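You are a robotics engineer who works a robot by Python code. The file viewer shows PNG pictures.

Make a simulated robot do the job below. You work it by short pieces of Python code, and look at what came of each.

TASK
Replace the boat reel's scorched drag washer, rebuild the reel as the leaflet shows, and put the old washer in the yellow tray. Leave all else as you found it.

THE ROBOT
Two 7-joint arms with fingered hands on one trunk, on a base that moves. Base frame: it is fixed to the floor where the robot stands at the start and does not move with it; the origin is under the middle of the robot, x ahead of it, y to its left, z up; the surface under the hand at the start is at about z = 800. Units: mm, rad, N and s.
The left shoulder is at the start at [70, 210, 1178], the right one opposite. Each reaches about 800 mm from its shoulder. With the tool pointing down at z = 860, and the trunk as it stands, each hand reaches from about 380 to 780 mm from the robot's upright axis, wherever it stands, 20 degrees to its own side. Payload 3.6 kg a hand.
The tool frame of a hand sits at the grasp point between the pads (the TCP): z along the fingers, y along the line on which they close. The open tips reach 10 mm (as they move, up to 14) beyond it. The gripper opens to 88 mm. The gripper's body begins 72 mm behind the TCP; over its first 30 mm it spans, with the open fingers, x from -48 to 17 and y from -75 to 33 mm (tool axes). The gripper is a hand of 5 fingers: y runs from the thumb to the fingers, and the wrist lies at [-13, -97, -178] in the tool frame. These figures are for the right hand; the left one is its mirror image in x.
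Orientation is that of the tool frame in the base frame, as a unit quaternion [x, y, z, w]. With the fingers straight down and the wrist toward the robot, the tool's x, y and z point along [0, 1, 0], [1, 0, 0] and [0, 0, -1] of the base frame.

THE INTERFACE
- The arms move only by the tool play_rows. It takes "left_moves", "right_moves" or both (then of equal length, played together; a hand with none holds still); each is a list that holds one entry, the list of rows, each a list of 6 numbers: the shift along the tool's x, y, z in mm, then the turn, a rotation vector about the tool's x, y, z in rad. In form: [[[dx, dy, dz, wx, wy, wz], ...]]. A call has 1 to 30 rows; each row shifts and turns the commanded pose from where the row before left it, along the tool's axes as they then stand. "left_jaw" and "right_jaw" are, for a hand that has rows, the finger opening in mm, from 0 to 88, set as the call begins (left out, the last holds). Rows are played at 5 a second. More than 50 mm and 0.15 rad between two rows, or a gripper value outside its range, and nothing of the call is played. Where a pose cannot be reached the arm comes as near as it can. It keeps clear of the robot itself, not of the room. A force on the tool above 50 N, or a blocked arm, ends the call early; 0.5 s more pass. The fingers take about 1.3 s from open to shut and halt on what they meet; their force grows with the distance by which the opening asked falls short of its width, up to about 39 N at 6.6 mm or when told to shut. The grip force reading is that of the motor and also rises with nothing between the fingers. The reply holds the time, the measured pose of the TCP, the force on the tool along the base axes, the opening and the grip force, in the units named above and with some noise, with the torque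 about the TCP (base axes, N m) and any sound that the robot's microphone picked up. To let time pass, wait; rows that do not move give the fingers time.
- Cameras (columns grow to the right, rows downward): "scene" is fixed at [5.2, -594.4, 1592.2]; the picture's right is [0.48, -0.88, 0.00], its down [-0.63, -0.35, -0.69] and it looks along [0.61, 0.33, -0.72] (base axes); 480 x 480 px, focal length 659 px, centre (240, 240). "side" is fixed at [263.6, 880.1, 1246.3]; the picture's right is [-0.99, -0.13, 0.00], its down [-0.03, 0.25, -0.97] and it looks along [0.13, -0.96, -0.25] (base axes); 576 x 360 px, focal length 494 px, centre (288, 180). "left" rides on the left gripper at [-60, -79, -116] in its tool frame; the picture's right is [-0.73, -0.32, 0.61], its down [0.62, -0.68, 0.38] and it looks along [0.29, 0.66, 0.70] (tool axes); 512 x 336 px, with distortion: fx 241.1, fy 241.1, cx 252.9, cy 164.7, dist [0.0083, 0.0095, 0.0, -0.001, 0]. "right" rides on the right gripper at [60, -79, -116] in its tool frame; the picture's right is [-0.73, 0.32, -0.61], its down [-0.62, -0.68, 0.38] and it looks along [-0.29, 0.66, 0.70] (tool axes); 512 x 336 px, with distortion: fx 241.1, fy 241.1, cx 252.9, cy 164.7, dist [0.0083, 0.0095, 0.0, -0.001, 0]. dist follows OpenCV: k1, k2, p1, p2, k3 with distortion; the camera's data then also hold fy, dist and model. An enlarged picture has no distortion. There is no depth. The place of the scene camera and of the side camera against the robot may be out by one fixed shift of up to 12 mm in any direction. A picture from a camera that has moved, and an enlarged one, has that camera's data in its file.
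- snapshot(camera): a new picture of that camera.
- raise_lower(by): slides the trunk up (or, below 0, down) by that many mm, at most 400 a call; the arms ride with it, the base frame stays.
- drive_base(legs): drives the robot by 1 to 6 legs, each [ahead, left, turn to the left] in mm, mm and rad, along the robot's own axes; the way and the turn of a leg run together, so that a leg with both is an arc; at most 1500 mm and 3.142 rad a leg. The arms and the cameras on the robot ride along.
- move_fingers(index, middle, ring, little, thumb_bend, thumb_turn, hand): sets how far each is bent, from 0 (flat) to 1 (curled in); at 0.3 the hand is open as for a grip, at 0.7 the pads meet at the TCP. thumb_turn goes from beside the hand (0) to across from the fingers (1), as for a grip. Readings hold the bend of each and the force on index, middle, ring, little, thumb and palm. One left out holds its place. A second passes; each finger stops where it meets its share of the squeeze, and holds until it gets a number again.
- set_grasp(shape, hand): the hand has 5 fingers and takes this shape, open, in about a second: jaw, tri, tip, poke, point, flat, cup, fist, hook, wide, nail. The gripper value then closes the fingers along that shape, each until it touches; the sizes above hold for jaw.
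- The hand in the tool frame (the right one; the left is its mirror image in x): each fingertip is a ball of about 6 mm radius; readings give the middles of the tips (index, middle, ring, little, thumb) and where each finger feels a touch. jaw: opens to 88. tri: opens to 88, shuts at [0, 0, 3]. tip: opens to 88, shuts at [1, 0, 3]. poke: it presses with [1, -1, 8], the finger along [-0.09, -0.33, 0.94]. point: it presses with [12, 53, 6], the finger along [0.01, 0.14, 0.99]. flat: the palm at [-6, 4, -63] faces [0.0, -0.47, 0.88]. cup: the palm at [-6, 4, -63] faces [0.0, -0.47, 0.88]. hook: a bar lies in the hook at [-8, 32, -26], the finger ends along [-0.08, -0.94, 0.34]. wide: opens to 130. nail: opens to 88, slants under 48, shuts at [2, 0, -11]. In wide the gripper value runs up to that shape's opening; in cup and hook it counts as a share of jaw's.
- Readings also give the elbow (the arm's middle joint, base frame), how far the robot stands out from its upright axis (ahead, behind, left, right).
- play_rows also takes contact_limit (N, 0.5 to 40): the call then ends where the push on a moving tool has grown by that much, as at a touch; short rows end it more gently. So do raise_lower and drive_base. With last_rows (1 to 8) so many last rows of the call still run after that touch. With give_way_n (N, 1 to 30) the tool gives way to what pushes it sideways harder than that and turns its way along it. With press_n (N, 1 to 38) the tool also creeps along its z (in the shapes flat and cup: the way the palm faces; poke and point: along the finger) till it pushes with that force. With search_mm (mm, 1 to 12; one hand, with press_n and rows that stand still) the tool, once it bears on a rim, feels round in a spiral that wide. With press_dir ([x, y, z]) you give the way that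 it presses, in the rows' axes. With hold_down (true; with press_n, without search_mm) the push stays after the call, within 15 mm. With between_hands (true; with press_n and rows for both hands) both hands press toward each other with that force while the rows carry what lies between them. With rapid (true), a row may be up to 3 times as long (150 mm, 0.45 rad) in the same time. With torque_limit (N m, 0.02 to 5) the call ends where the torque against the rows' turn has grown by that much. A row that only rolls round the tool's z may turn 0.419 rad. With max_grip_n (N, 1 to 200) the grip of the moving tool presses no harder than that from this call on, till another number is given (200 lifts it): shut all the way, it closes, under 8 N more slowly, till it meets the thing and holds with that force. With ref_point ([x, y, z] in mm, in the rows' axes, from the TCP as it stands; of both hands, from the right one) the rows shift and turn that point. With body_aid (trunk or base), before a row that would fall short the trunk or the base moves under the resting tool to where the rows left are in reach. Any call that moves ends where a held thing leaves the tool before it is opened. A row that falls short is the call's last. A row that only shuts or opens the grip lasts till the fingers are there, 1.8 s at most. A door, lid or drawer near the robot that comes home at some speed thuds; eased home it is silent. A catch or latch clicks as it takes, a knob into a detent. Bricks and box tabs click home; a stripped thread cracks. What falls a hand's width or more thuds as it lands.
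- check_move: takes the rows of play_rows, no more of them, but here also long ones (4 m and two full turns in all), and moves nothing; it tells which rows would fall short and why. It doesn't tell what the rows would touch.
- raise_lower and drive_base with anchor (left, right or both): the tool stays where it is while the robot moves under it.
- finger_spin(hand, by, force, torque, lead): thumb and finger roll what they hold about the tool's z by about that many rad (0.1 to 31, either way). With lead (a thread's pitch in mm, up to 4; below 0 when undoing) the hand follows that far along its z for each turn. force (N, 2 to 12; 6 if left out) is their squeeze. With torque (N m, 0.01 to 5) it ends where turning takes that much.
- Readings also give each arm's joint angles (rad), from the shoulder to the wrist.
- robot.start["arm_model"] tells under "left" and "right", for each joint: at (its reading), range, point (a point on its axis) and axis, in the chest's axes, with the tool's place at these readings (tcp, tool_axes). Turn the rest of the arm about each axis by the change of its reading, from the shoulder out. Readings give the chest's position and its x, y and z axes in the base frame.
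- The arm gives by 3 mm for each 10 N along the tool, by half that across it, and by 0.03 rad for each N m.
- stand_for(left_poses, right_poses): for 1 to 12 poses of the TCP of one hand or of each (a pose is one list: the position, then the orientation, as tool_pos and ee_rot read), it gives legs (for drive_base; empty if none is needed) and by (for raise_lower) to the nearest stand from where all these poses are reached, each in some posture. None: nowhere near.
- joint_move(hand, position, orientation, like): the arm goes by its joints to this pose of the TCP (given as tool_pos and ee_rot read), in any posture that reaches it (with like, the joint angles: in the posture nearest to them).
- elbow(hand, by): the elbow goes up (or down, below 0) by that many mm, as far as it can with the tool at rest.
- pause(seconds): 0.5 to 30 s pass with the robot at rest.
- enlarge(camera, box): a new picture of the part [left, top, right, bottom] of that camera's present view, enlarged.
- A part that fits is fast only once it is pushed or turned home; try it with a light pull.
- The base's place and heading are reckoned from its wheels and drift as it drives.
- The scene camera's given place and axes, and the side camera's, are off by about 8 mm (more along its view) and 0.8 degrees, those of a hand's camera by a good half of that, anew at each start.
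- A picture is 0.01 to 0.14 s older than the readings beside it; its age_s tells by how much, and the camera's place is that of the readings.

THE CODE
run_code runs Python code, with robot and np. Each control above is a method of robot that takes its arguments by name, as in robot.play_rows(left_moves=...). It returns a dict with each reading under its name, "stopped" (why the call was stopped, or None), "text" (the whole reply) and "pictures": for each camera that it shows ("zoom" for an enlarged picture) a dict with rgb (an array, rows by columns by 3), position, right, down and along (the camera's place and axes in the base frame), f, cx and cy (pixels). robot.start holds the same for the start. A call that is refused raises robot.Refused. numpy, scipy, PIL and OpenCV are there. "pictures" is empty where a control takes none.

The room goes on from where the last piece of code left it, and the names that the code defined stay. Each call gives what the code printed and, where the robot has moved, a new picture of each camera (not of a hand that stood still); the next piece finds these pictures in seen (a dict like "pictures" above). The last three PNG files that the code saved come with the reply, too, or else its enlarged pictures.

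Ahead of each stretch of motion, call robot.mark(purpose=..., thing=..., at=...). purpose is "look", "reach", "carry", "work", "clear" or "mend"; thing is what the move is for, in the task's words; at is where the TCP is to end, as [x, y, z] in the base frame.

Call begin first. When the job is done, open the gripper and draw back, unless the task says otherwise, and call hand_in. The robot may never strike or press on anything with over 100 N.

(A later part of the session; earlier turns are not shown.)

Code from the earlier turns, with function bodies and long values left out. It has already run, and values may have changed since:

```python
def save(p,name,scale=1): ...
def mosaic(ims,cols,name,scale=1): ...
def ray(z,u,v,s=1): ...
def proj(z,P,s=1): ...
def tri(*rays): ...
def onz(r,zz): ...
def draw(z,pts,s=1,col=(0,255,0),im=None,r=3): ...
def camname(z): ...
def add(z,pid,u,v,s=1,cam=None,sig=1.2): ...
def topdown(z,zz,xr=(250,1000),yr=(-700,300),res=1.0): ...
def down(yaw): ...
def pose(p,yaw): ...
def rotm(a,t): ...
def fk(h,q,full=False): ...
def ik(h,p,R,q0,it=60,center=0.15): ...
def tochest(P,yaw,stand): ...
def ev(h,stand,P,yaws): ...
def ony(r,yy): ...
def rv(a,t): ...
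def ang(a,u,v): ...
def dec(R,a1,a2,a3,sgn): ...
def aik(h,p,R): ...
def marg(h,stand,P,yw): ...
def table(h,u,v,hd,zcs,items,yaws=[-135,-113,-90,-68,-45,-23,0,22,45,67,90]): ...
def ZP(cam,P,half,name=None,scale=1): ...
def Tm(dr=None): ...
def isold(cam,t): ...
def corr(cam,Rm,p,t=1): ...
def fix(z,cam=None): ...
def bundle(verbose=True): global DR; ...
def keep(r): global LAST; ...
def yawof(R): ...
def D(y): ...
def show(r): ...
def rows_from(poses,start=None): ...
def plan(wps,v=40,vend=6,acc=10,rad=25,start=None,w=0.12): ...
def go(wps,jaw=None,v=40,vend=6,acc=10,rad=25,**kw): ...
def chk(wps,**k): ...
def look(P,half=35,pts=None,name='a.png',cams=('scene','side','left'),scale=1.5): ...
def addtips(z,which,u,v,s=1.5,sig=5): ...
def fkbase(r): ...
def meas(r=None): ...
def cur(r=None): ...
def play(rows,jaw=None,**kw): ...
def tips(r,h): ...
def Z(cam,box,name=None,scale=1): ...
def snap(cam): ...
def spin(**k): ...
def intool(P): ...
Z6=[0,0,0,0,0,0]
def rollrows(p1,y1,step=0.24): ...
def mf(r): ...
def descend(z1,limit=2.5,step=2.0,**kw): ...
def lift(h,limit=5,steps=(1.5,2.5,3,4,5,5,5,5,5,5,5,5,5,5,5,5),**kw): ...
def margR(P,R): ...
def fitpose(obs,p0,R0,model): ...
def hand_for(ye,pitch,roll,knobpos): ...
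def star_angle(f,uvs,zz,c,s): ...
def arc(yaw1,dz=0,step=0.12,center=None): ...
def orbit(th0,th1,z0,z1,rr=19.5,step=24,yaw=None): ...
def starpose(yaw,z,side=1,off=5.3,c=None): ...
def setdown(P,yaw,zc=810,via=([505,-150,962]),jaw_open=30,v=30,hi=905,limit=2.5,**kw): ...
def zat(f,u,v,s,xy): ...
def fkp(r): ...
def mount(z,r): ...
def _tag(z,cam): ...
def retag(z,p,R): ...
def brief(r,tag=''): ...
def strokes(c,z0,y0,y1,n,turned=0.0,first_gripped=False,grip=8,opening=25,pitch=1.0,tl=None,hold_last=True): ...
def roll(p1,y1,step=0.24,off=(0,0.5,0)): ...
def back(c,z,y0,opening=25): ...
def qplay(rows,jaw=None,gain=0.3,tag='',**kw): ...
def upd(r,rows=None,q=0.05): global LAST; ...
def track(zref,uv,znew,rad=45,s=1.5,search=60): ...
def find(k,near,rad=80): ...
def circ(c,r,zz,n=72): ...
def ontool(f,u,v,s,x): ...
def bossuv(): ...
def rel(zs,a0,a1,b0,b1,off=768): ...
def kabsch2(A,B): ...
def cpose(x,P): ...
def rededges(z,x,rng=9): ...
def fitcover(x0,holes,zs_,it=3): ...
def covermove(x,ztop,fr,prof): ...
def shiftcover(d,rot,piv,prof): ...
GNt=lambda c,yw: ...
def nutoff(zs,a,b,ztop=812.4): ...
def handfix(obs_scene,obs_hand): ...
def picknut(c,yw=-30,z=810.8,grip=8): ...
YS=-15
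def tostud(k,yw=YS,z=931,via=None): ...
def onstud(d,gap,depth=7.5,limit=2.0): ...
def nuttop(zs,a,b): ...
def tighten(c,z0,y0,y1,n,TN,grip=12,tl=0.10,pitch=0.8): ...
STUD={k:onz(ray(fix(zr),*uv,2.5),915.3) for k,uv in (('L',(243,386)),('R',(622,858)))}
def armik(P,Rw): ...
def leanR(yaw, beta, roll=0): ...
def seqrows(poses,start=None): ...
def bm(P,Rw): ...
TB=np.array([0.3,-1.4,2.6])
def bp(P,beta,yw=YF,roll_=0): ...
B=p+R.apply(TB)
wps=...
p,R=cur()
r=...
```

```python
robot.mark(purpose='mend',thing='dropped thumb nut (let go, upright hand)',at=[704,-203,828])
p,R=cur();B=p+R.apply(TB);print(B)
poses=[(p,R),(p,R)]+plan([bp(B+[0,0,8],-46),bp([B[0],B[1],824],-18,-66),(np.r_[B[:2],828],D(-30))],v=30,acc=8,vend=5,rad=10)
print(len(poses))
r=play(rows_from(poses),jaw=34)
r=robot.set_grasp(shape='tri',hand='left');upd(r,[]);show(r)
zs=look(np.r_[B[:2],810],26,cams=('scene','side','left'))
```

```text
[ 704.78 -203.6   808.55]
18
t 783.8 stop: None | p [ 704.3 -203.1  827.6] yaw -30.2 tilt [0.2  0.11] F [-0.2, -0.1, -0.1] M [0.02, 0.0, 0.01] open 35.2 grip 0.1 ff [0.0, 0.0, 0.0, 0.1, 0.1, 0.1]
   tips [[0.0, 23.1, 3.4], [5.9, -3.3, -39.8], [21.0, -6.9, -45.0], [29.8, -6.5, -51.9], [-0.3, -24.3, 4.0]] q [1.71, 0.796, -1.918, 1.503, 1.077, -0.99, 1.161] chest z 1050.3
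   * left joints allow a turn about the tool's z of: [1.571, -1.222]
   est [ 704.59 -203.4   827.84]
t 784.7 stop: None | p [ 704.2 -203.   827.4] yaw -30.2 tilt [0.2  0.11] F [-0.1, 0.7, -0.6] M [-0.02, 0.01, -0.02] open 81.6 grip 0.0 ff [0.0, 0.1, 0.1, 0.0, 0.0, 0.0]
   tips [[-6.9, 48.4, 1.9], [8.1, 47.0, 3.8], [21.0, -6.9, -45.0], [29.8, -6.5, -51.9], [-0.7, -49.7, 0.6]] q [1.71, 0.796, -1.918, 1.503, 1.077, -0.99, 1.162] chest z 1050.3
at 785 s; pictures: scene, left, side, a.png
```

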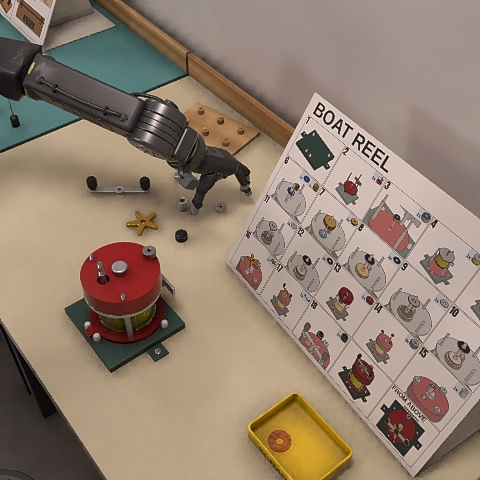

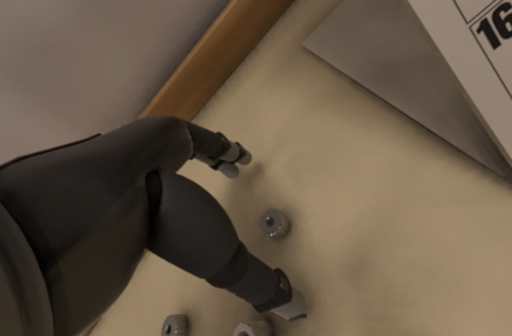

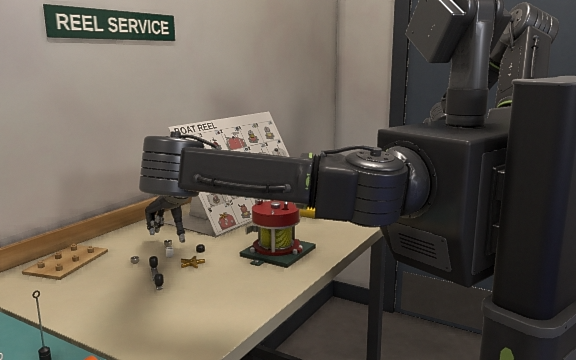

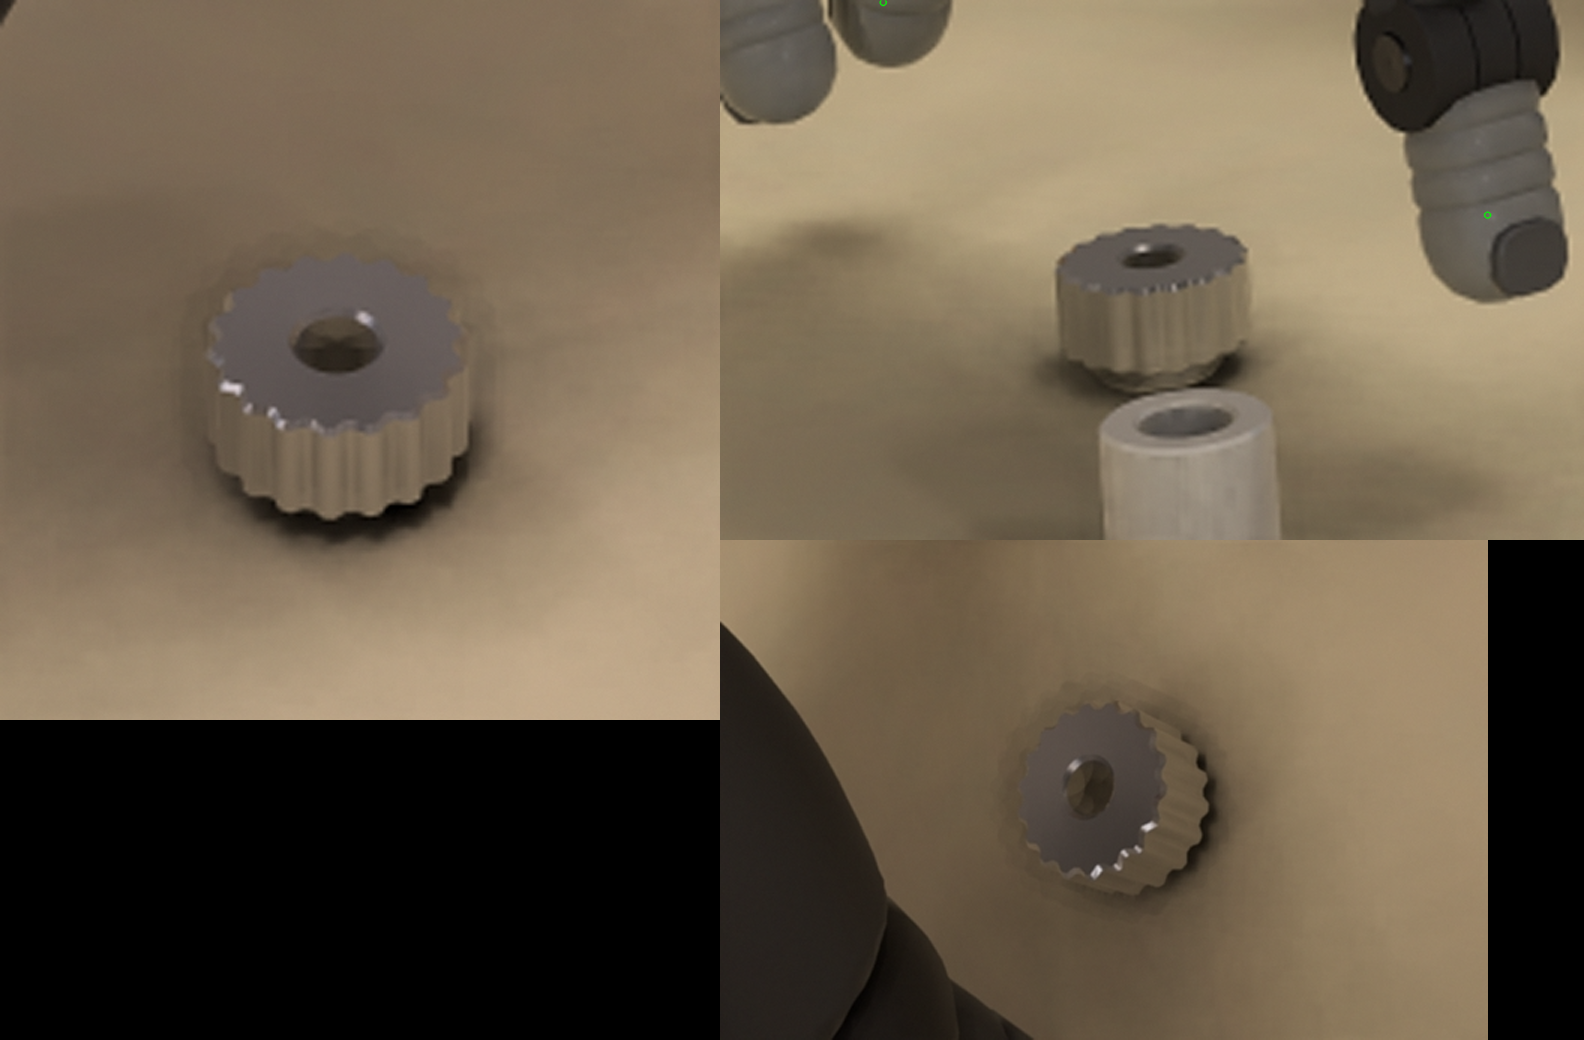

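```python
f0,f1,f2=[fix(z) for z in zs]
N1,e=tri(ray(f0,336,342,1.5),ray(f1,1151-720,256,1.5));N2=onz(ray(f2,1089-720,787-540,1.5),812.2);print(N1,e,N2,onz(ray(f0,336,342,1.5),812.2))
print(STUD,YS)
ims=[];ZS={}
for k in 'RL':
    for cm in ('scene','side'):
        z=ZP(cm,STUD[k],12);ZS[k,cm]=z;ims.append(draw(fix(z),np.array([STUD[k]]),1.0,(0,255,0)))
mosaic(ims,2,'b.png')
```

```text
[ 703.89 -201.85  812.09] [0.17, 0.17] [ 705.16 -203.3   812.2 ] [ 703.56 -201.97  812.2 ]
{'L': array([ 442.67, -144.48,  915.3 ]), 'R': array([ 406.34, -221.62,  915.3 ]), 'F': array([ 484.93, -211.34,  919.3 ])} -15
at 787 s; pictures: b.png
```

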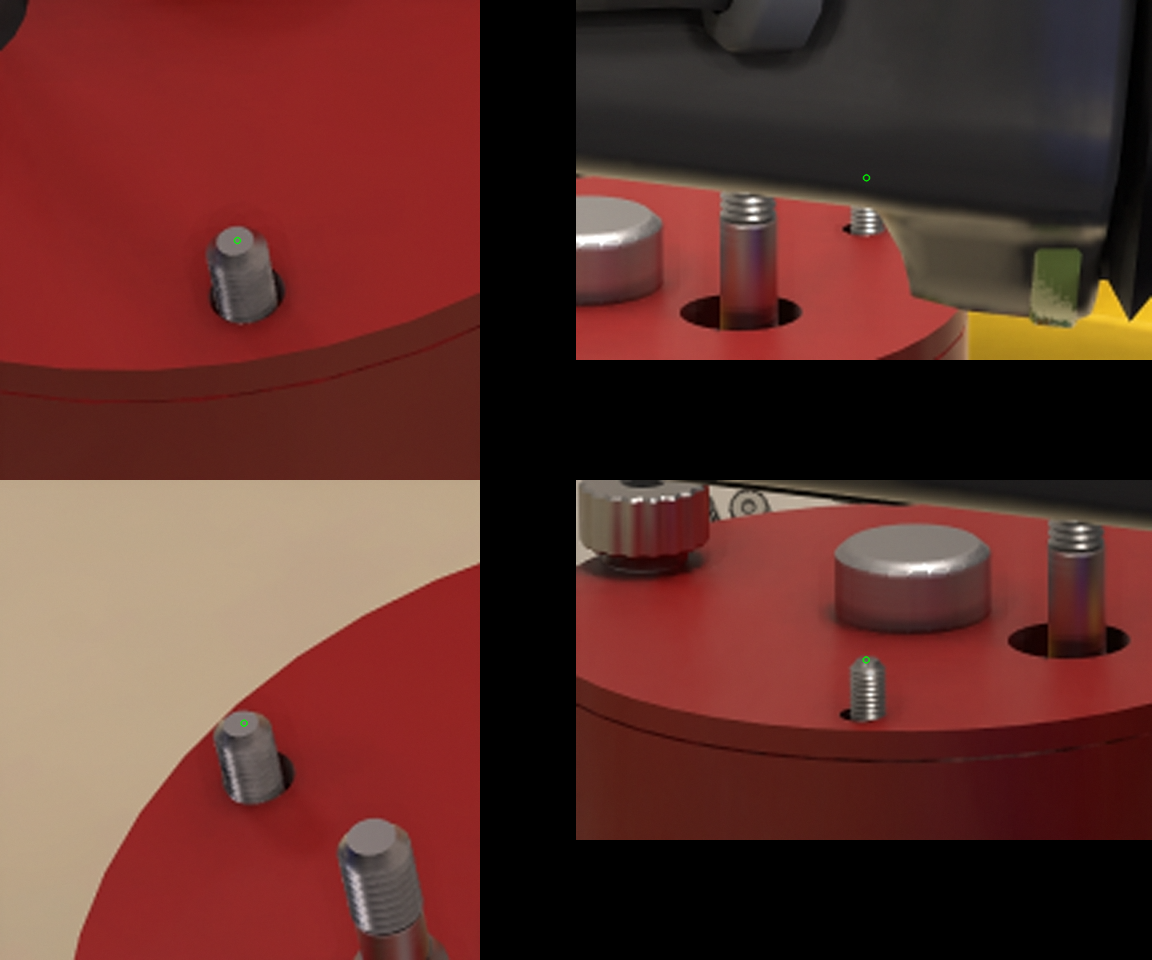

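```python
def picknut(c,yw=-30,z=811.0,grip=4,jaw=12.5,pre=27):
    p,R=cur();g=GNt(c,yw)
    qplay(rows_from([(np.r_[p[:2]+(g-p[:2])*s,p[2]+(z-p[2])*t],D(yw)) for s,t in ((0.4,0.08),(0.75,0.22),(0.95,0.42),(1,0.62),(1,0.8),(1,0.93),(1,1))]),jaw=pre,tag='down',gain=0)
    r=qplay([Z6]*6,jaw=jaw,max_grip_n=grip,tag='grip',gain=0);print(r['left_fingertips'],r.get('left_touch'));return r
c=np.array([704.9,-203.0])
robot.mark(purpose='reach',thing='thumb nut',at=[*c,811])
r=picknut(c)
zs=look(np.r_[c,808],24,cams=('scene','side','left'))
```

```text
down t 788.9 p [ 702.7 -201.3  810.1] yaw -30 F [0.1 0.7 0.2] Mz 0.0 open 27.1 ff [0.0, 0.0, 0.0]  
grip t 790.9 p [ 702.8 -201.2  810. ] yaw -30 F [ 0.09 -0.16  0.12] Mz 0.02 open 13.5 ff [1.6, 1.6, 2.9]  
[[-6.9, 12.1, 2.7], [6.9, 11.8, 3.2], [21.1, -6.1, -52.5], [30.9, -5.6, -57.0], [0.0, -12.7, 1.8]] [[-5.3, 7.5, 3.2], [3.8, 8.6, 3.2], None, None, [0.0, -8.2, 2.4]]
at 791 s; pictures: scene, left, side, a.png
```

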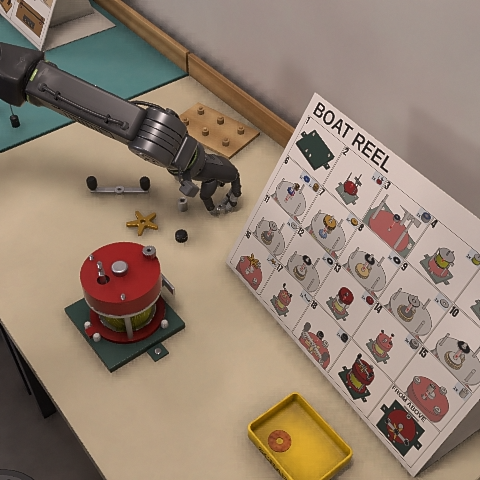

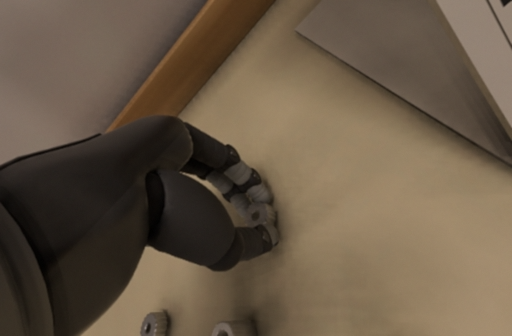

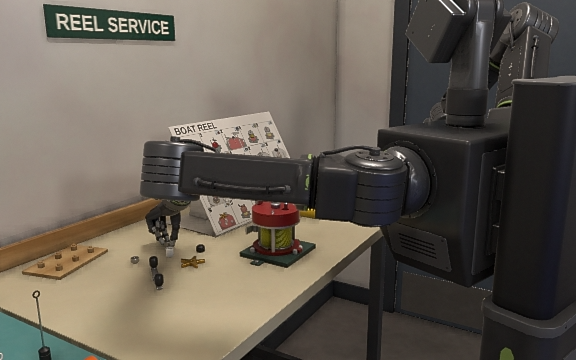

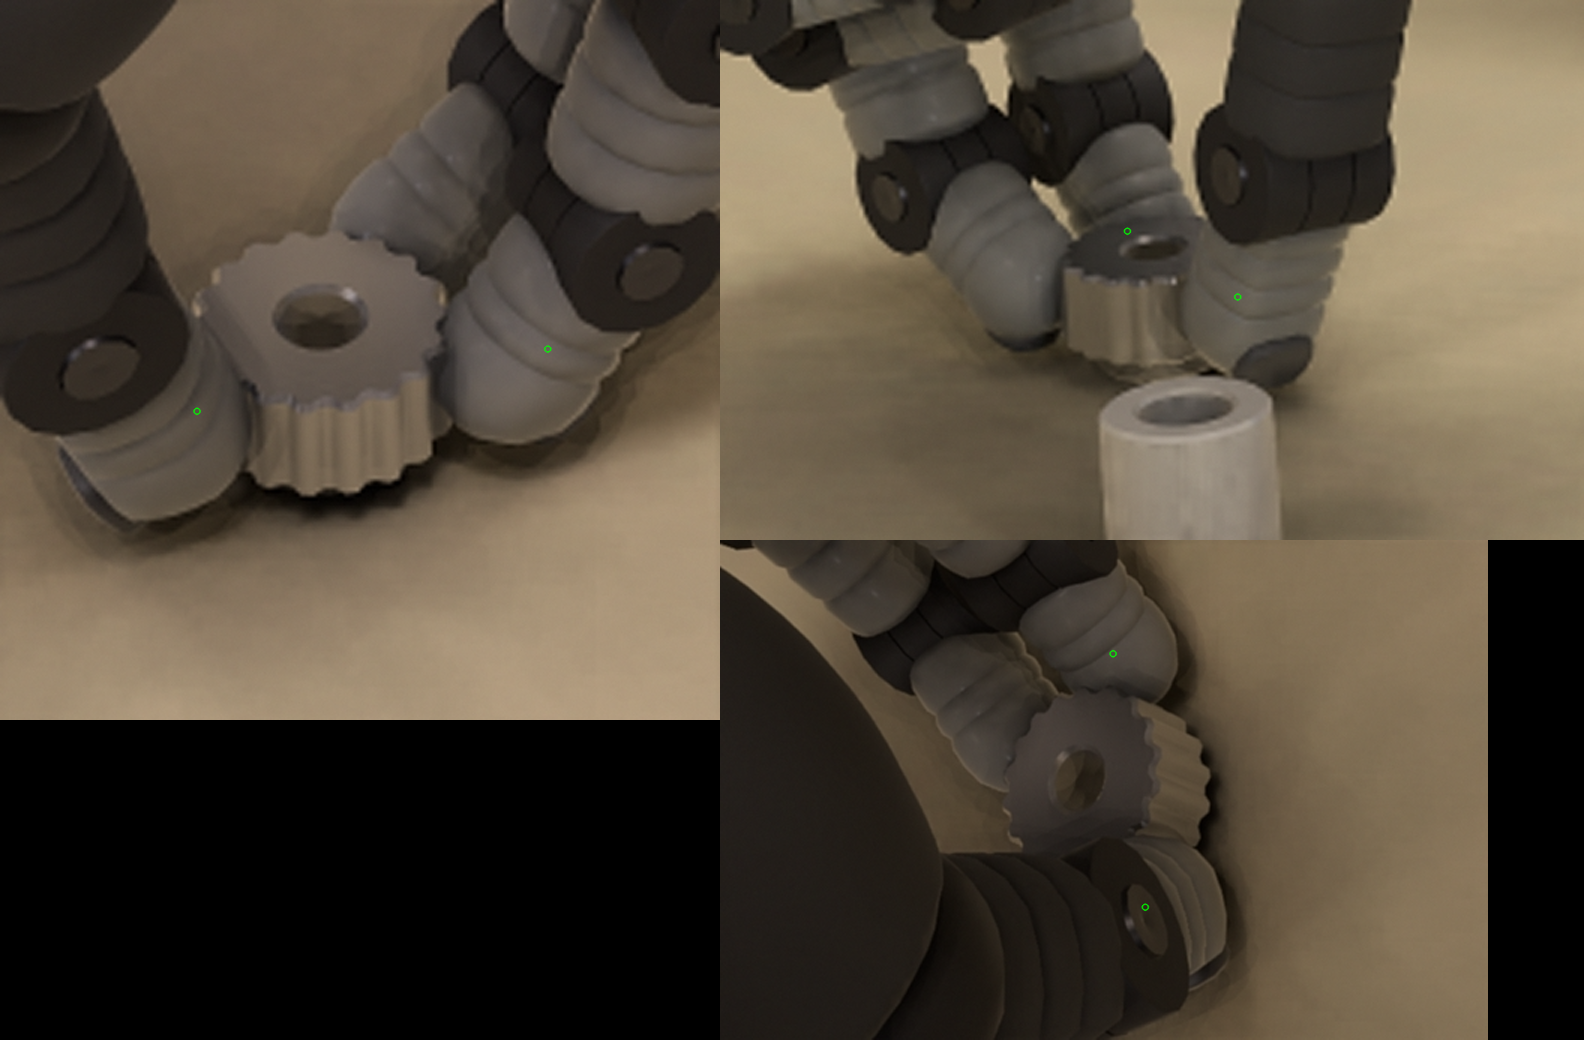

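```python
g=GNt(STUD['R'][:2],-15)
robot.mark(purpose='carry',thing='right thumb nut',at=[*g,922])
p,R=cur();z_h0=zs[2]
r=go([([p[0],p[1],832],R),([640,-214,842],-26),([600,-220,858],-22)],v=18,acc=4,vend=8,rad=14)
print(r.get('left_touch'))
z=ZP('left',cur()[0]+[0,0,-3],24);mosaic([z_h0,z],2,'a.png',1.3)
```

```text
t 793.4 stop: None | p [ 602.1 -221.5  858.1] yaw -21.8 tilt [ 0.19 -0.28] F [-0.9, 0.3, -0.5] M [-0.01, 0.0, -0.02] open 13.5 grip 3.9 ff [1.7, 1.6, 0.1, 0.0, 3.0, 0.0]
   tips [[-6.9, 12.1, 2.7], [6.9, 11.8, 3.2], [21.1, -6.1, -52.5], [30.9, -5.6, -57.0], [0.0, -12.7, 1.8]] q [1.838, 0.709, -1.958, 1.81, 1.044, -1.278, 1.613] chest z 1050.5
   * left_touch: [[-4.8, 8.1, 3.0], [4.6, 7.9, 3.6], -, -, [0.1, -7.6, 1.9]]
   * left joints allow a turn about the tool's z of: [2.269, -1.047]
   est [ 600.76 -220.54  858.04]
[[-4.8, 8.1, 3.0], [4.6, 7.9, 3.6], None, None, [0.1, -7.6, 1.9]]
at 793 s; pictures: scene, left, side, a.png
```

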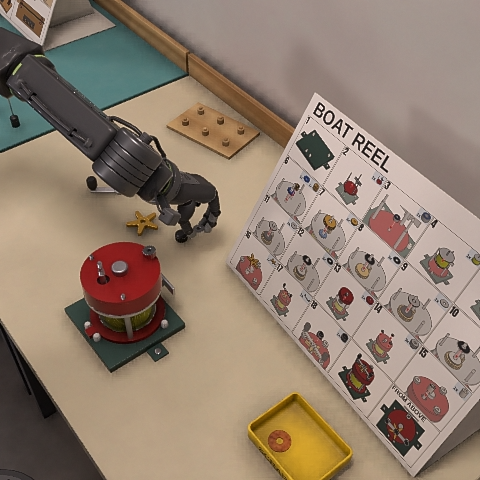

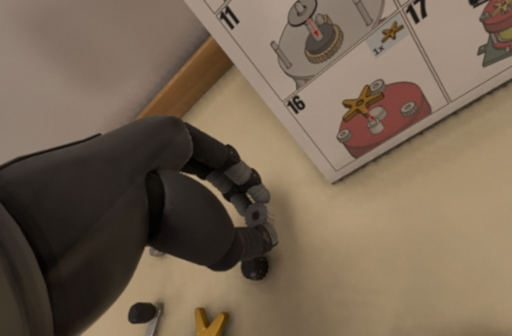

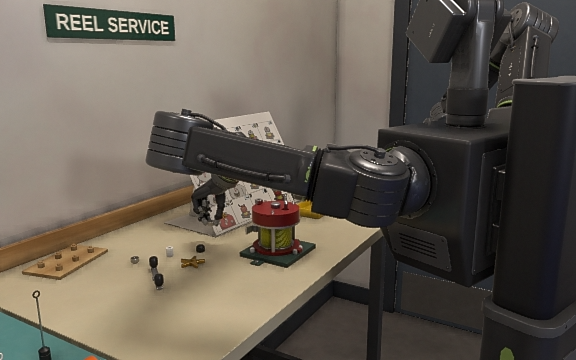

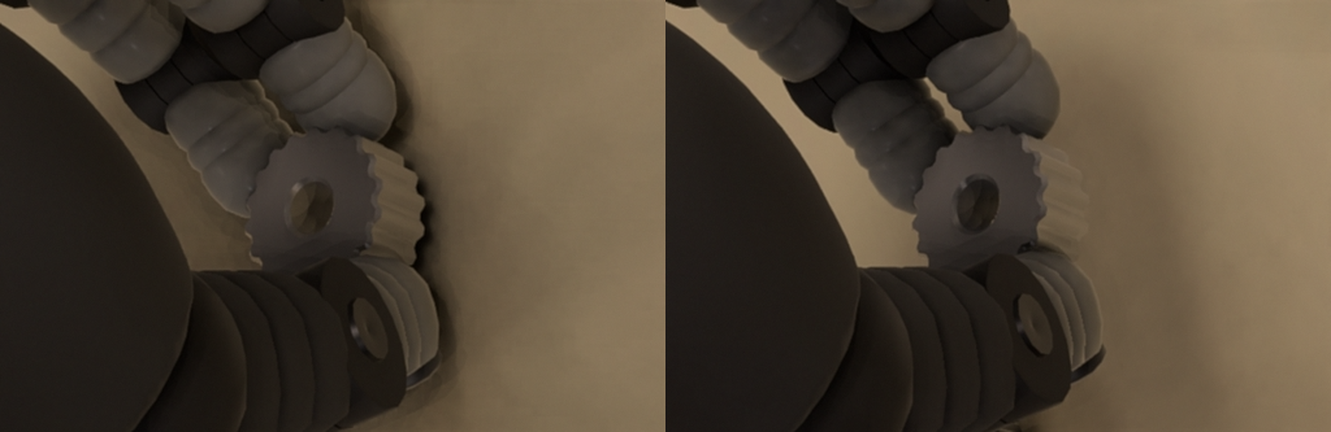

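```python
r=go([([555,-222,925],-19),([490,-222,944],-16),([*g,940],-15),([*g,928.3],-15)],v=20,acc=4,vend=2.5,rad=20)
print(r.get('left_touch'))
zs=look(STUD['R']+[0,0,6],20,pts=[STUD['R'],STUD['R']+[0,0,14]],cams=('scene','side','left'))
```

```text
t 797.3 stop: None | p [ 404.3 -221.5  928.2] yaw -15.0 tilt [0.09 0.07] F [-0.7, -0.1, -0.8] M [0.0, 0.0, -0.03] open 13.5 grip 3.6 ff [1.6, 1.6, 0.0, 0.0, 2.9, 0.0]
   tips [[-6.9, 12.1, 2.7], [6.9, 11.8, 3.2], [21.1, -6.1, -52.5], [30.9, -5.6, -57.0], [0.0, -12.7, 1.8]] q [2.436, 0.195, -2.196, 2.119, 1.604, -1.229, 2.22] chest z 1050.5
   * left_touch: [[-5.0, 8.2, 3.3], [5.0, 7.6, 3.6], -, -, [0.5, -8.1, 2.1]]
   * left joints allow a turn about the tool's z of: [3.142, -1.047]
   est [ 405.04 -221.48  928.25]
[[-5.0, 8.2, 3.3], [5.0, 7.6, 3.6], None, None, [0.5, -8.1, 2.1]]
at 797 s; pictures: scene, left, side, a.png
```

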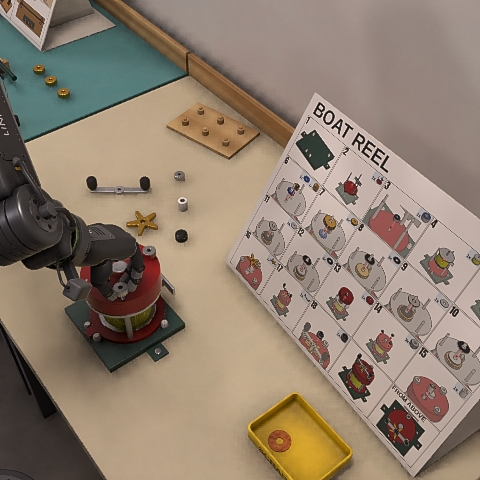

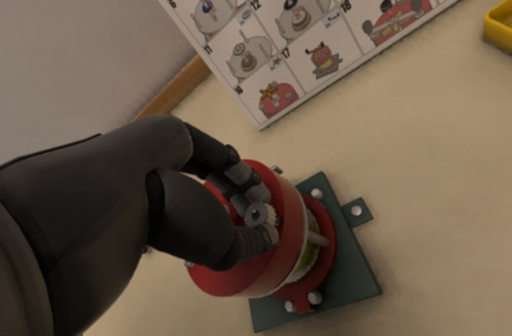

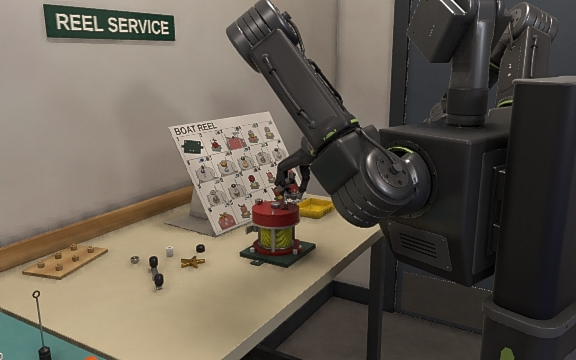

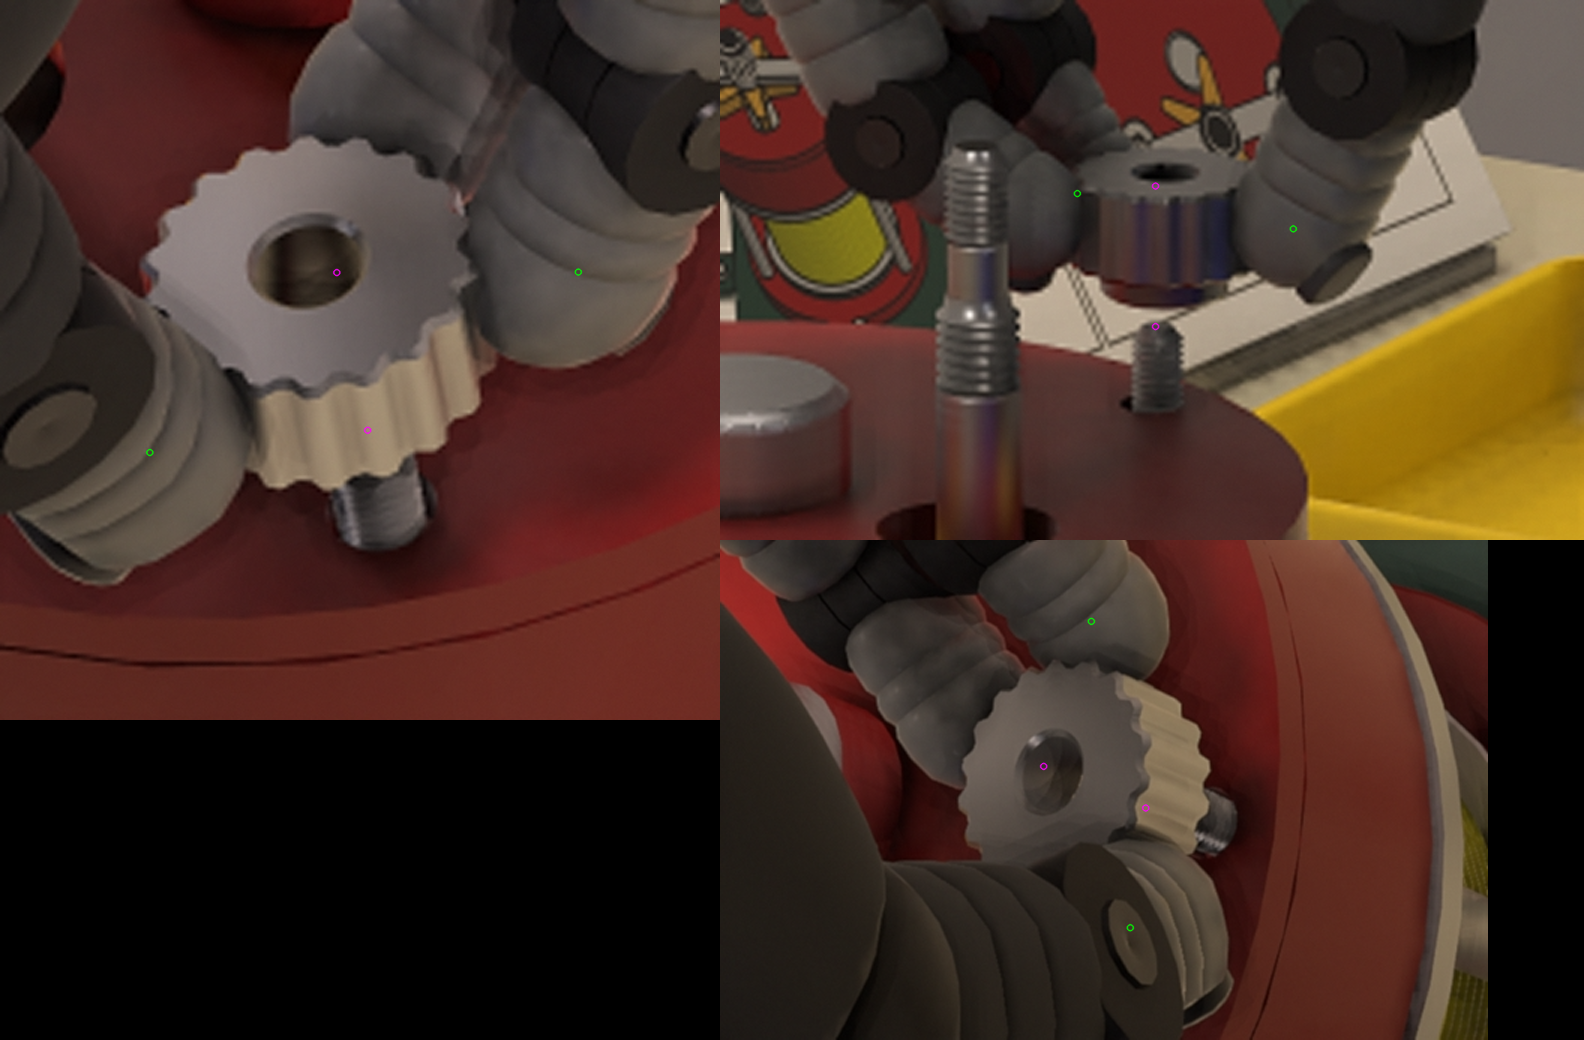

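```python
Nt=nuttop(zs,(309,262),(1165,172))
f0,f1,f2=[fix(z) for z in zs]
# stud tip in this side view and in the earlier scene view
St,e=tri(ray(fix(ZS['R','scene']),235,240,1.0),ray(f1,1157.5-720,325,1.5));print(St,e)
print('offset',St-Nt)
# neck bottom centre in the side view, against the top's plumb line
print(proj(f1,np.array([Nt,Nt-[0,0,11.8]]),1.5)+[720,0],proj(f0,np.array([Nt,Nt-[0,0,8.6]]),1.5))
```

```text
[ 405.27 -220.77  930.94] [0.06, 0.06]
[ 406.13 -221.56  915.49] [0.01, 0.01]
offset [  0.86  -0.78 -15.45]
[[1165.23  171.82]
 [1165.22  290.47]] [[308.89 261.1 ]
 [328.16 358.68]]
at 797 s; pictures: none, as the robot has not moved
```

```python
STUD['R']=np.r_[St[:2],915.4]
p,R=cur()
r=qplay(rows_from([(p+[0.45,-0.4,-1.0],R),(p+[0.8,-0.75,-2.0],R),(p+[0.8,-0.75,-2.5],R)])+[Z6],gain=0,tag='align')
zs=look(STUD['R']+[0,0,6],20,pts=[STUD['R'],STUD['R']+[0,0,13]],cams=('scene','side','left'))
```

```text
align t 798.3 p [ 406.2 -222.6  925. ] yaw -15 F [-0.4 -0.5 -0.3] Mz -0.02 open 13.5 ff [1.6, 1.6, 2.9]
at 798 s; pictures: scene, left, side, a.png
```

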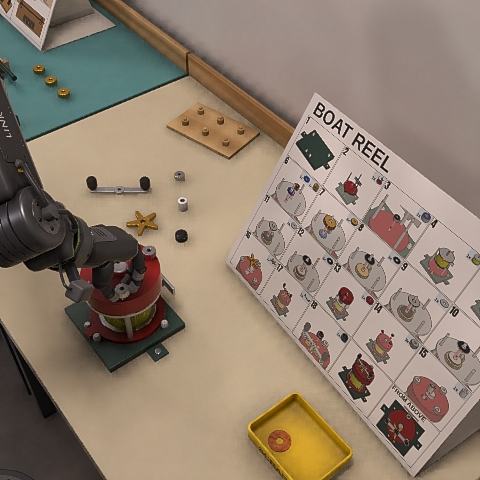

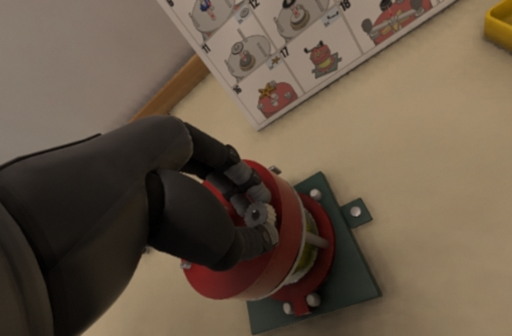

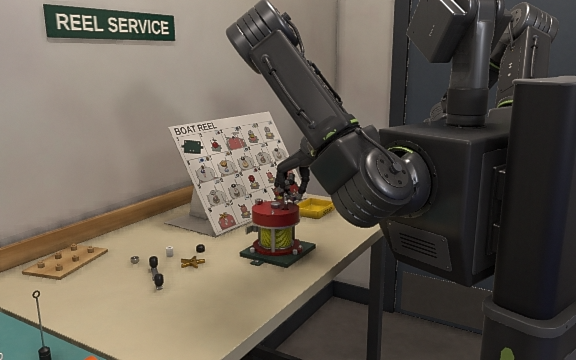

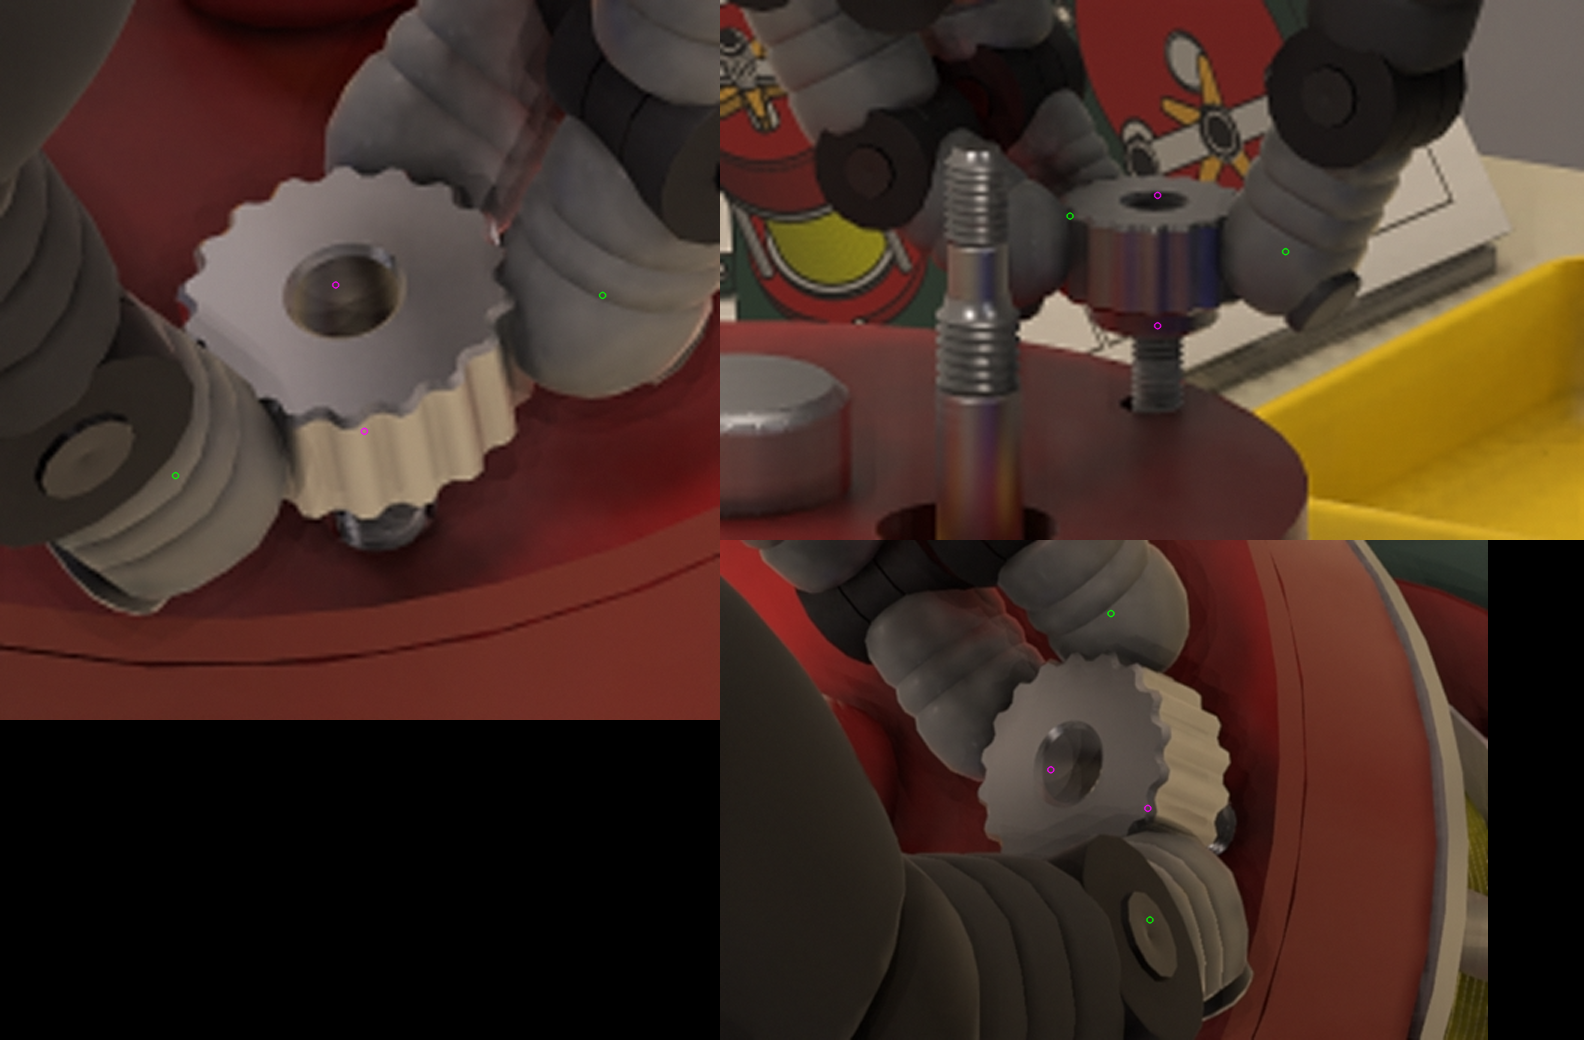

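```python
Nt=nuttop(zs,(345,291),(1153.5,201));d=St-Nt;print(d)
gap=Nt[2]-11.8-St[2]
r=onstud(d[:2]*0.8,max(gap,1.0),depth=6.5,limit=2.0)
print(r.get('left_touch'))
zs=look(STUD['R']+[0,0,4],20,pts=[STUD['R'],STUD['R']+[0,0,6.6]],cams=('scene','side','left'))
```

```text
[ 406.48 -221.86  927.71] [0.07, 0.07]
[ -0.35   0.3  -12.22]
t 801.2 stop: stopped in row 10 (left hand): the force on the tool changed by as much as was asked; the commanded pose now lies on the row's line, as far along as the tool got | p [ 405.6 -221.2  920.4] yaw -15.0 tilt [0.09 0.07] F [0.8, 0.5, 1.0] M [0.0, -0.04, -0.04] open 13.9 grip 4.0 ff [1.8, 2.1, 0.0, 0.1, 3.3, 0.0]
   tips [[-6.9, 12.1, 2.7], [6.9, 11.8, 3.2], [21.1, -6.1, -52.5], [30.9, -5.6, -57.0], [0.0, -12.7, 1.8]] q [2.416, 0.185, -2.208, 2.119, 1.581, -1.22, 2.243] chest z 1050.5
   * left_touch: [[-5.1, 8.5, 3.8], [5.1, 8.0, 2.7], -, -, [0.3, -7.6, 1.9]]
   * left joints allow a turn about the tool's z of: [1.396, -1.222]
   * stopped in row 10 (left hand): the force on the tool changed by as much as was asked; the commanded pose now lies on the row's line, as far along as the tool got
   est [ 405.6 -221.2  920.4]
[[-5.1, 8.5, 3.8], [5.1, 8.0, 2.7], None, None, [0.3, -7.6, 1.9]]
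at 801 s; pictures: scene, left, side, a.png
```

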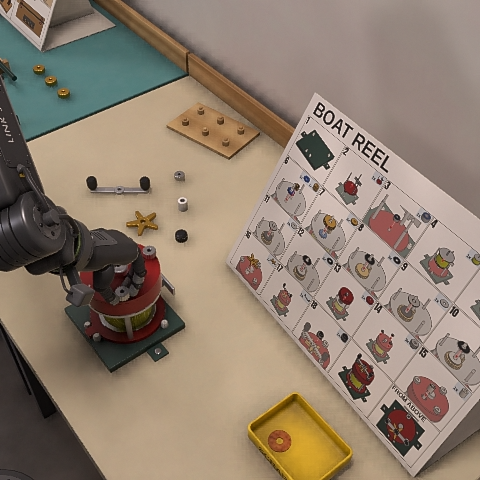

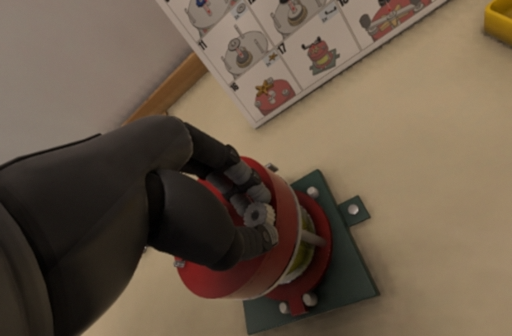

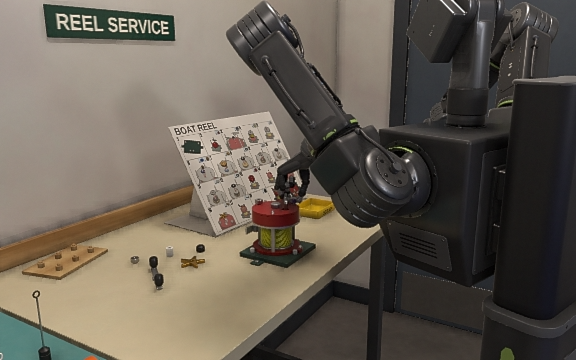

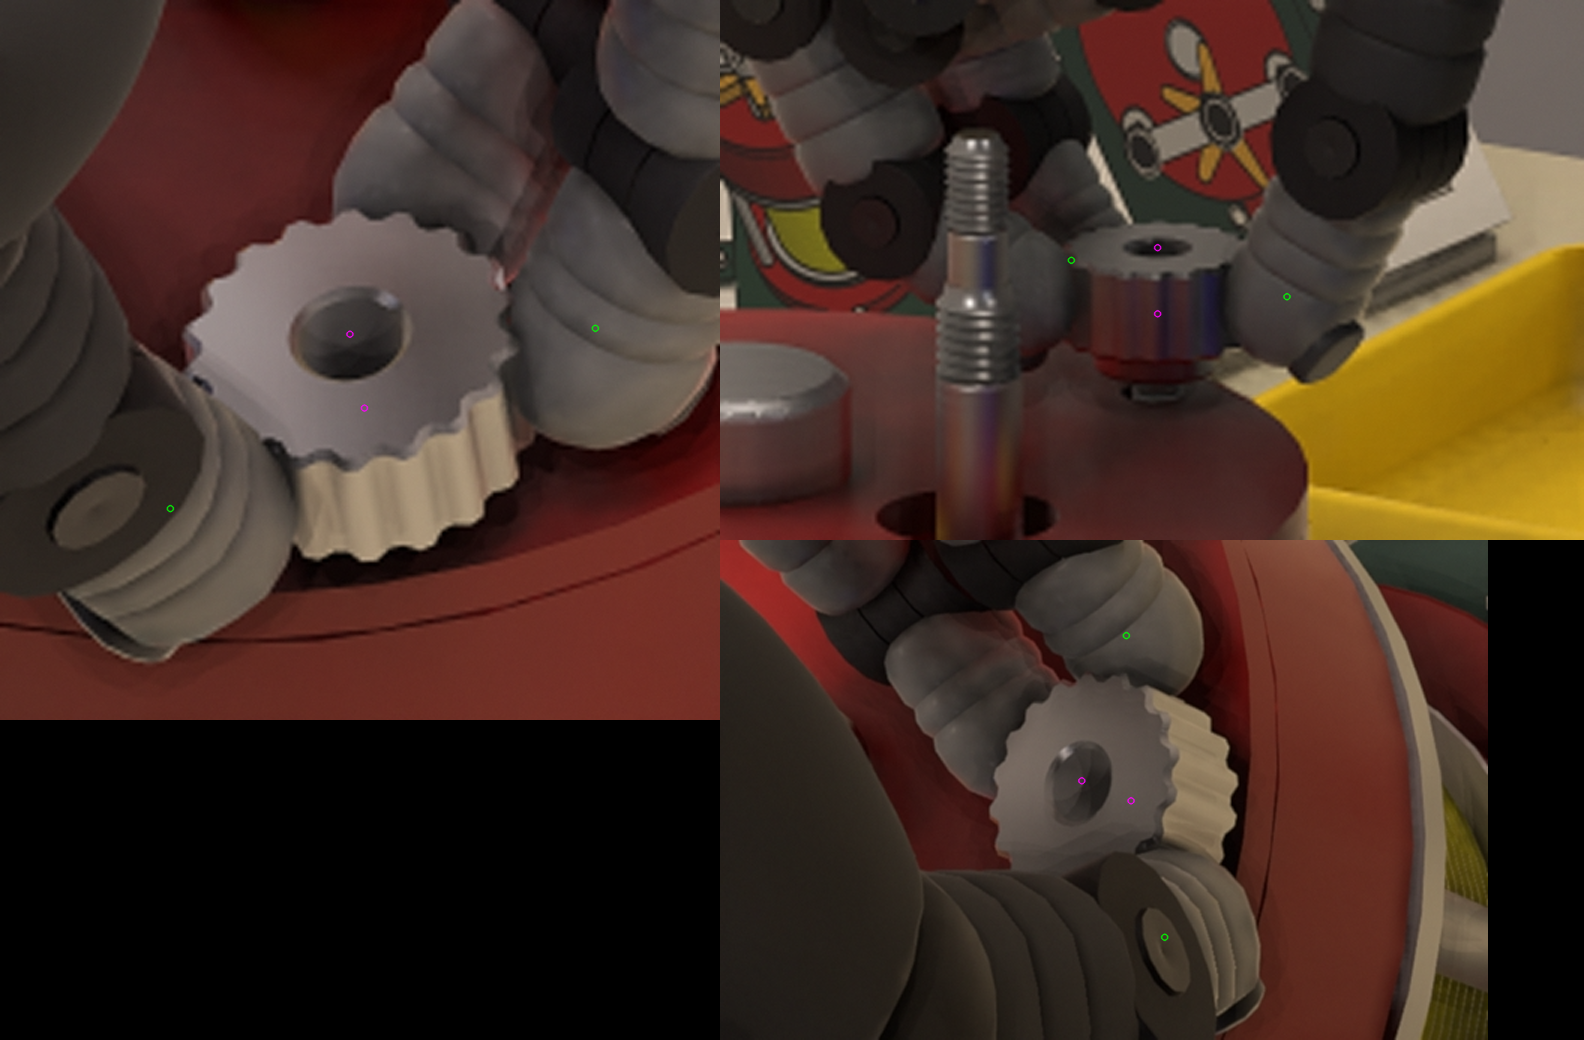

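```python
c=STUD['R'][:2].copy()
robot.mark(purpose='work',thing='right thumb nut (screw on)',at=[*c,919])
TN=strokes(c,920.4,12,-120,3,turned=0.0,first_gripped=True,grip=7,pitch=0.8,hold_last=True);print(TN)
zs=look(STUD['R']+[0,0,4],20,pts=[STUD['R']+[0,0,3.9],STUD['R']+[0,0,6.6]],cams=('scene','side','left'))
```

```text
turn t 803.5 p [ 406.5 -220.2  919.2] yaw -120 F [0.86 1.07 1.04] Mz 0.05 open 14.3 ff [2.2, 4.4, 6.4]  
back t 806.7 p [ 404.5 -223.   918.9] yaw 12 F [0.2 0.  0.3] Mz 0.02 open 26.0 ff [0.1, 0.0, 0.0]  
turn t 810.6 p [ 406.7 -220.5  920.2] yaw -120 F [ 0.92 -0.4   0.27] Mz 0.02 open 12.9 ff [2.2, 3.5, 3.8]  
back t 813.8 p [ 403.8 -222.2  920.2] yaw 12 F [ 0.5 -0.4 -0.1] Mz 0.0 open 25.8 ff [0.0, 0.1, 0.1]  
turn t 817.8 p [ 406.8 -221.2  920. ] yaw -120 F [ 2.41 -0.16 -0.16] Mz 0.04 open 13.0 ff [1.4, 4.5, 5.7]  
-369.1277183288209
at 818 s; pictures: scene, left, side, a.png
```

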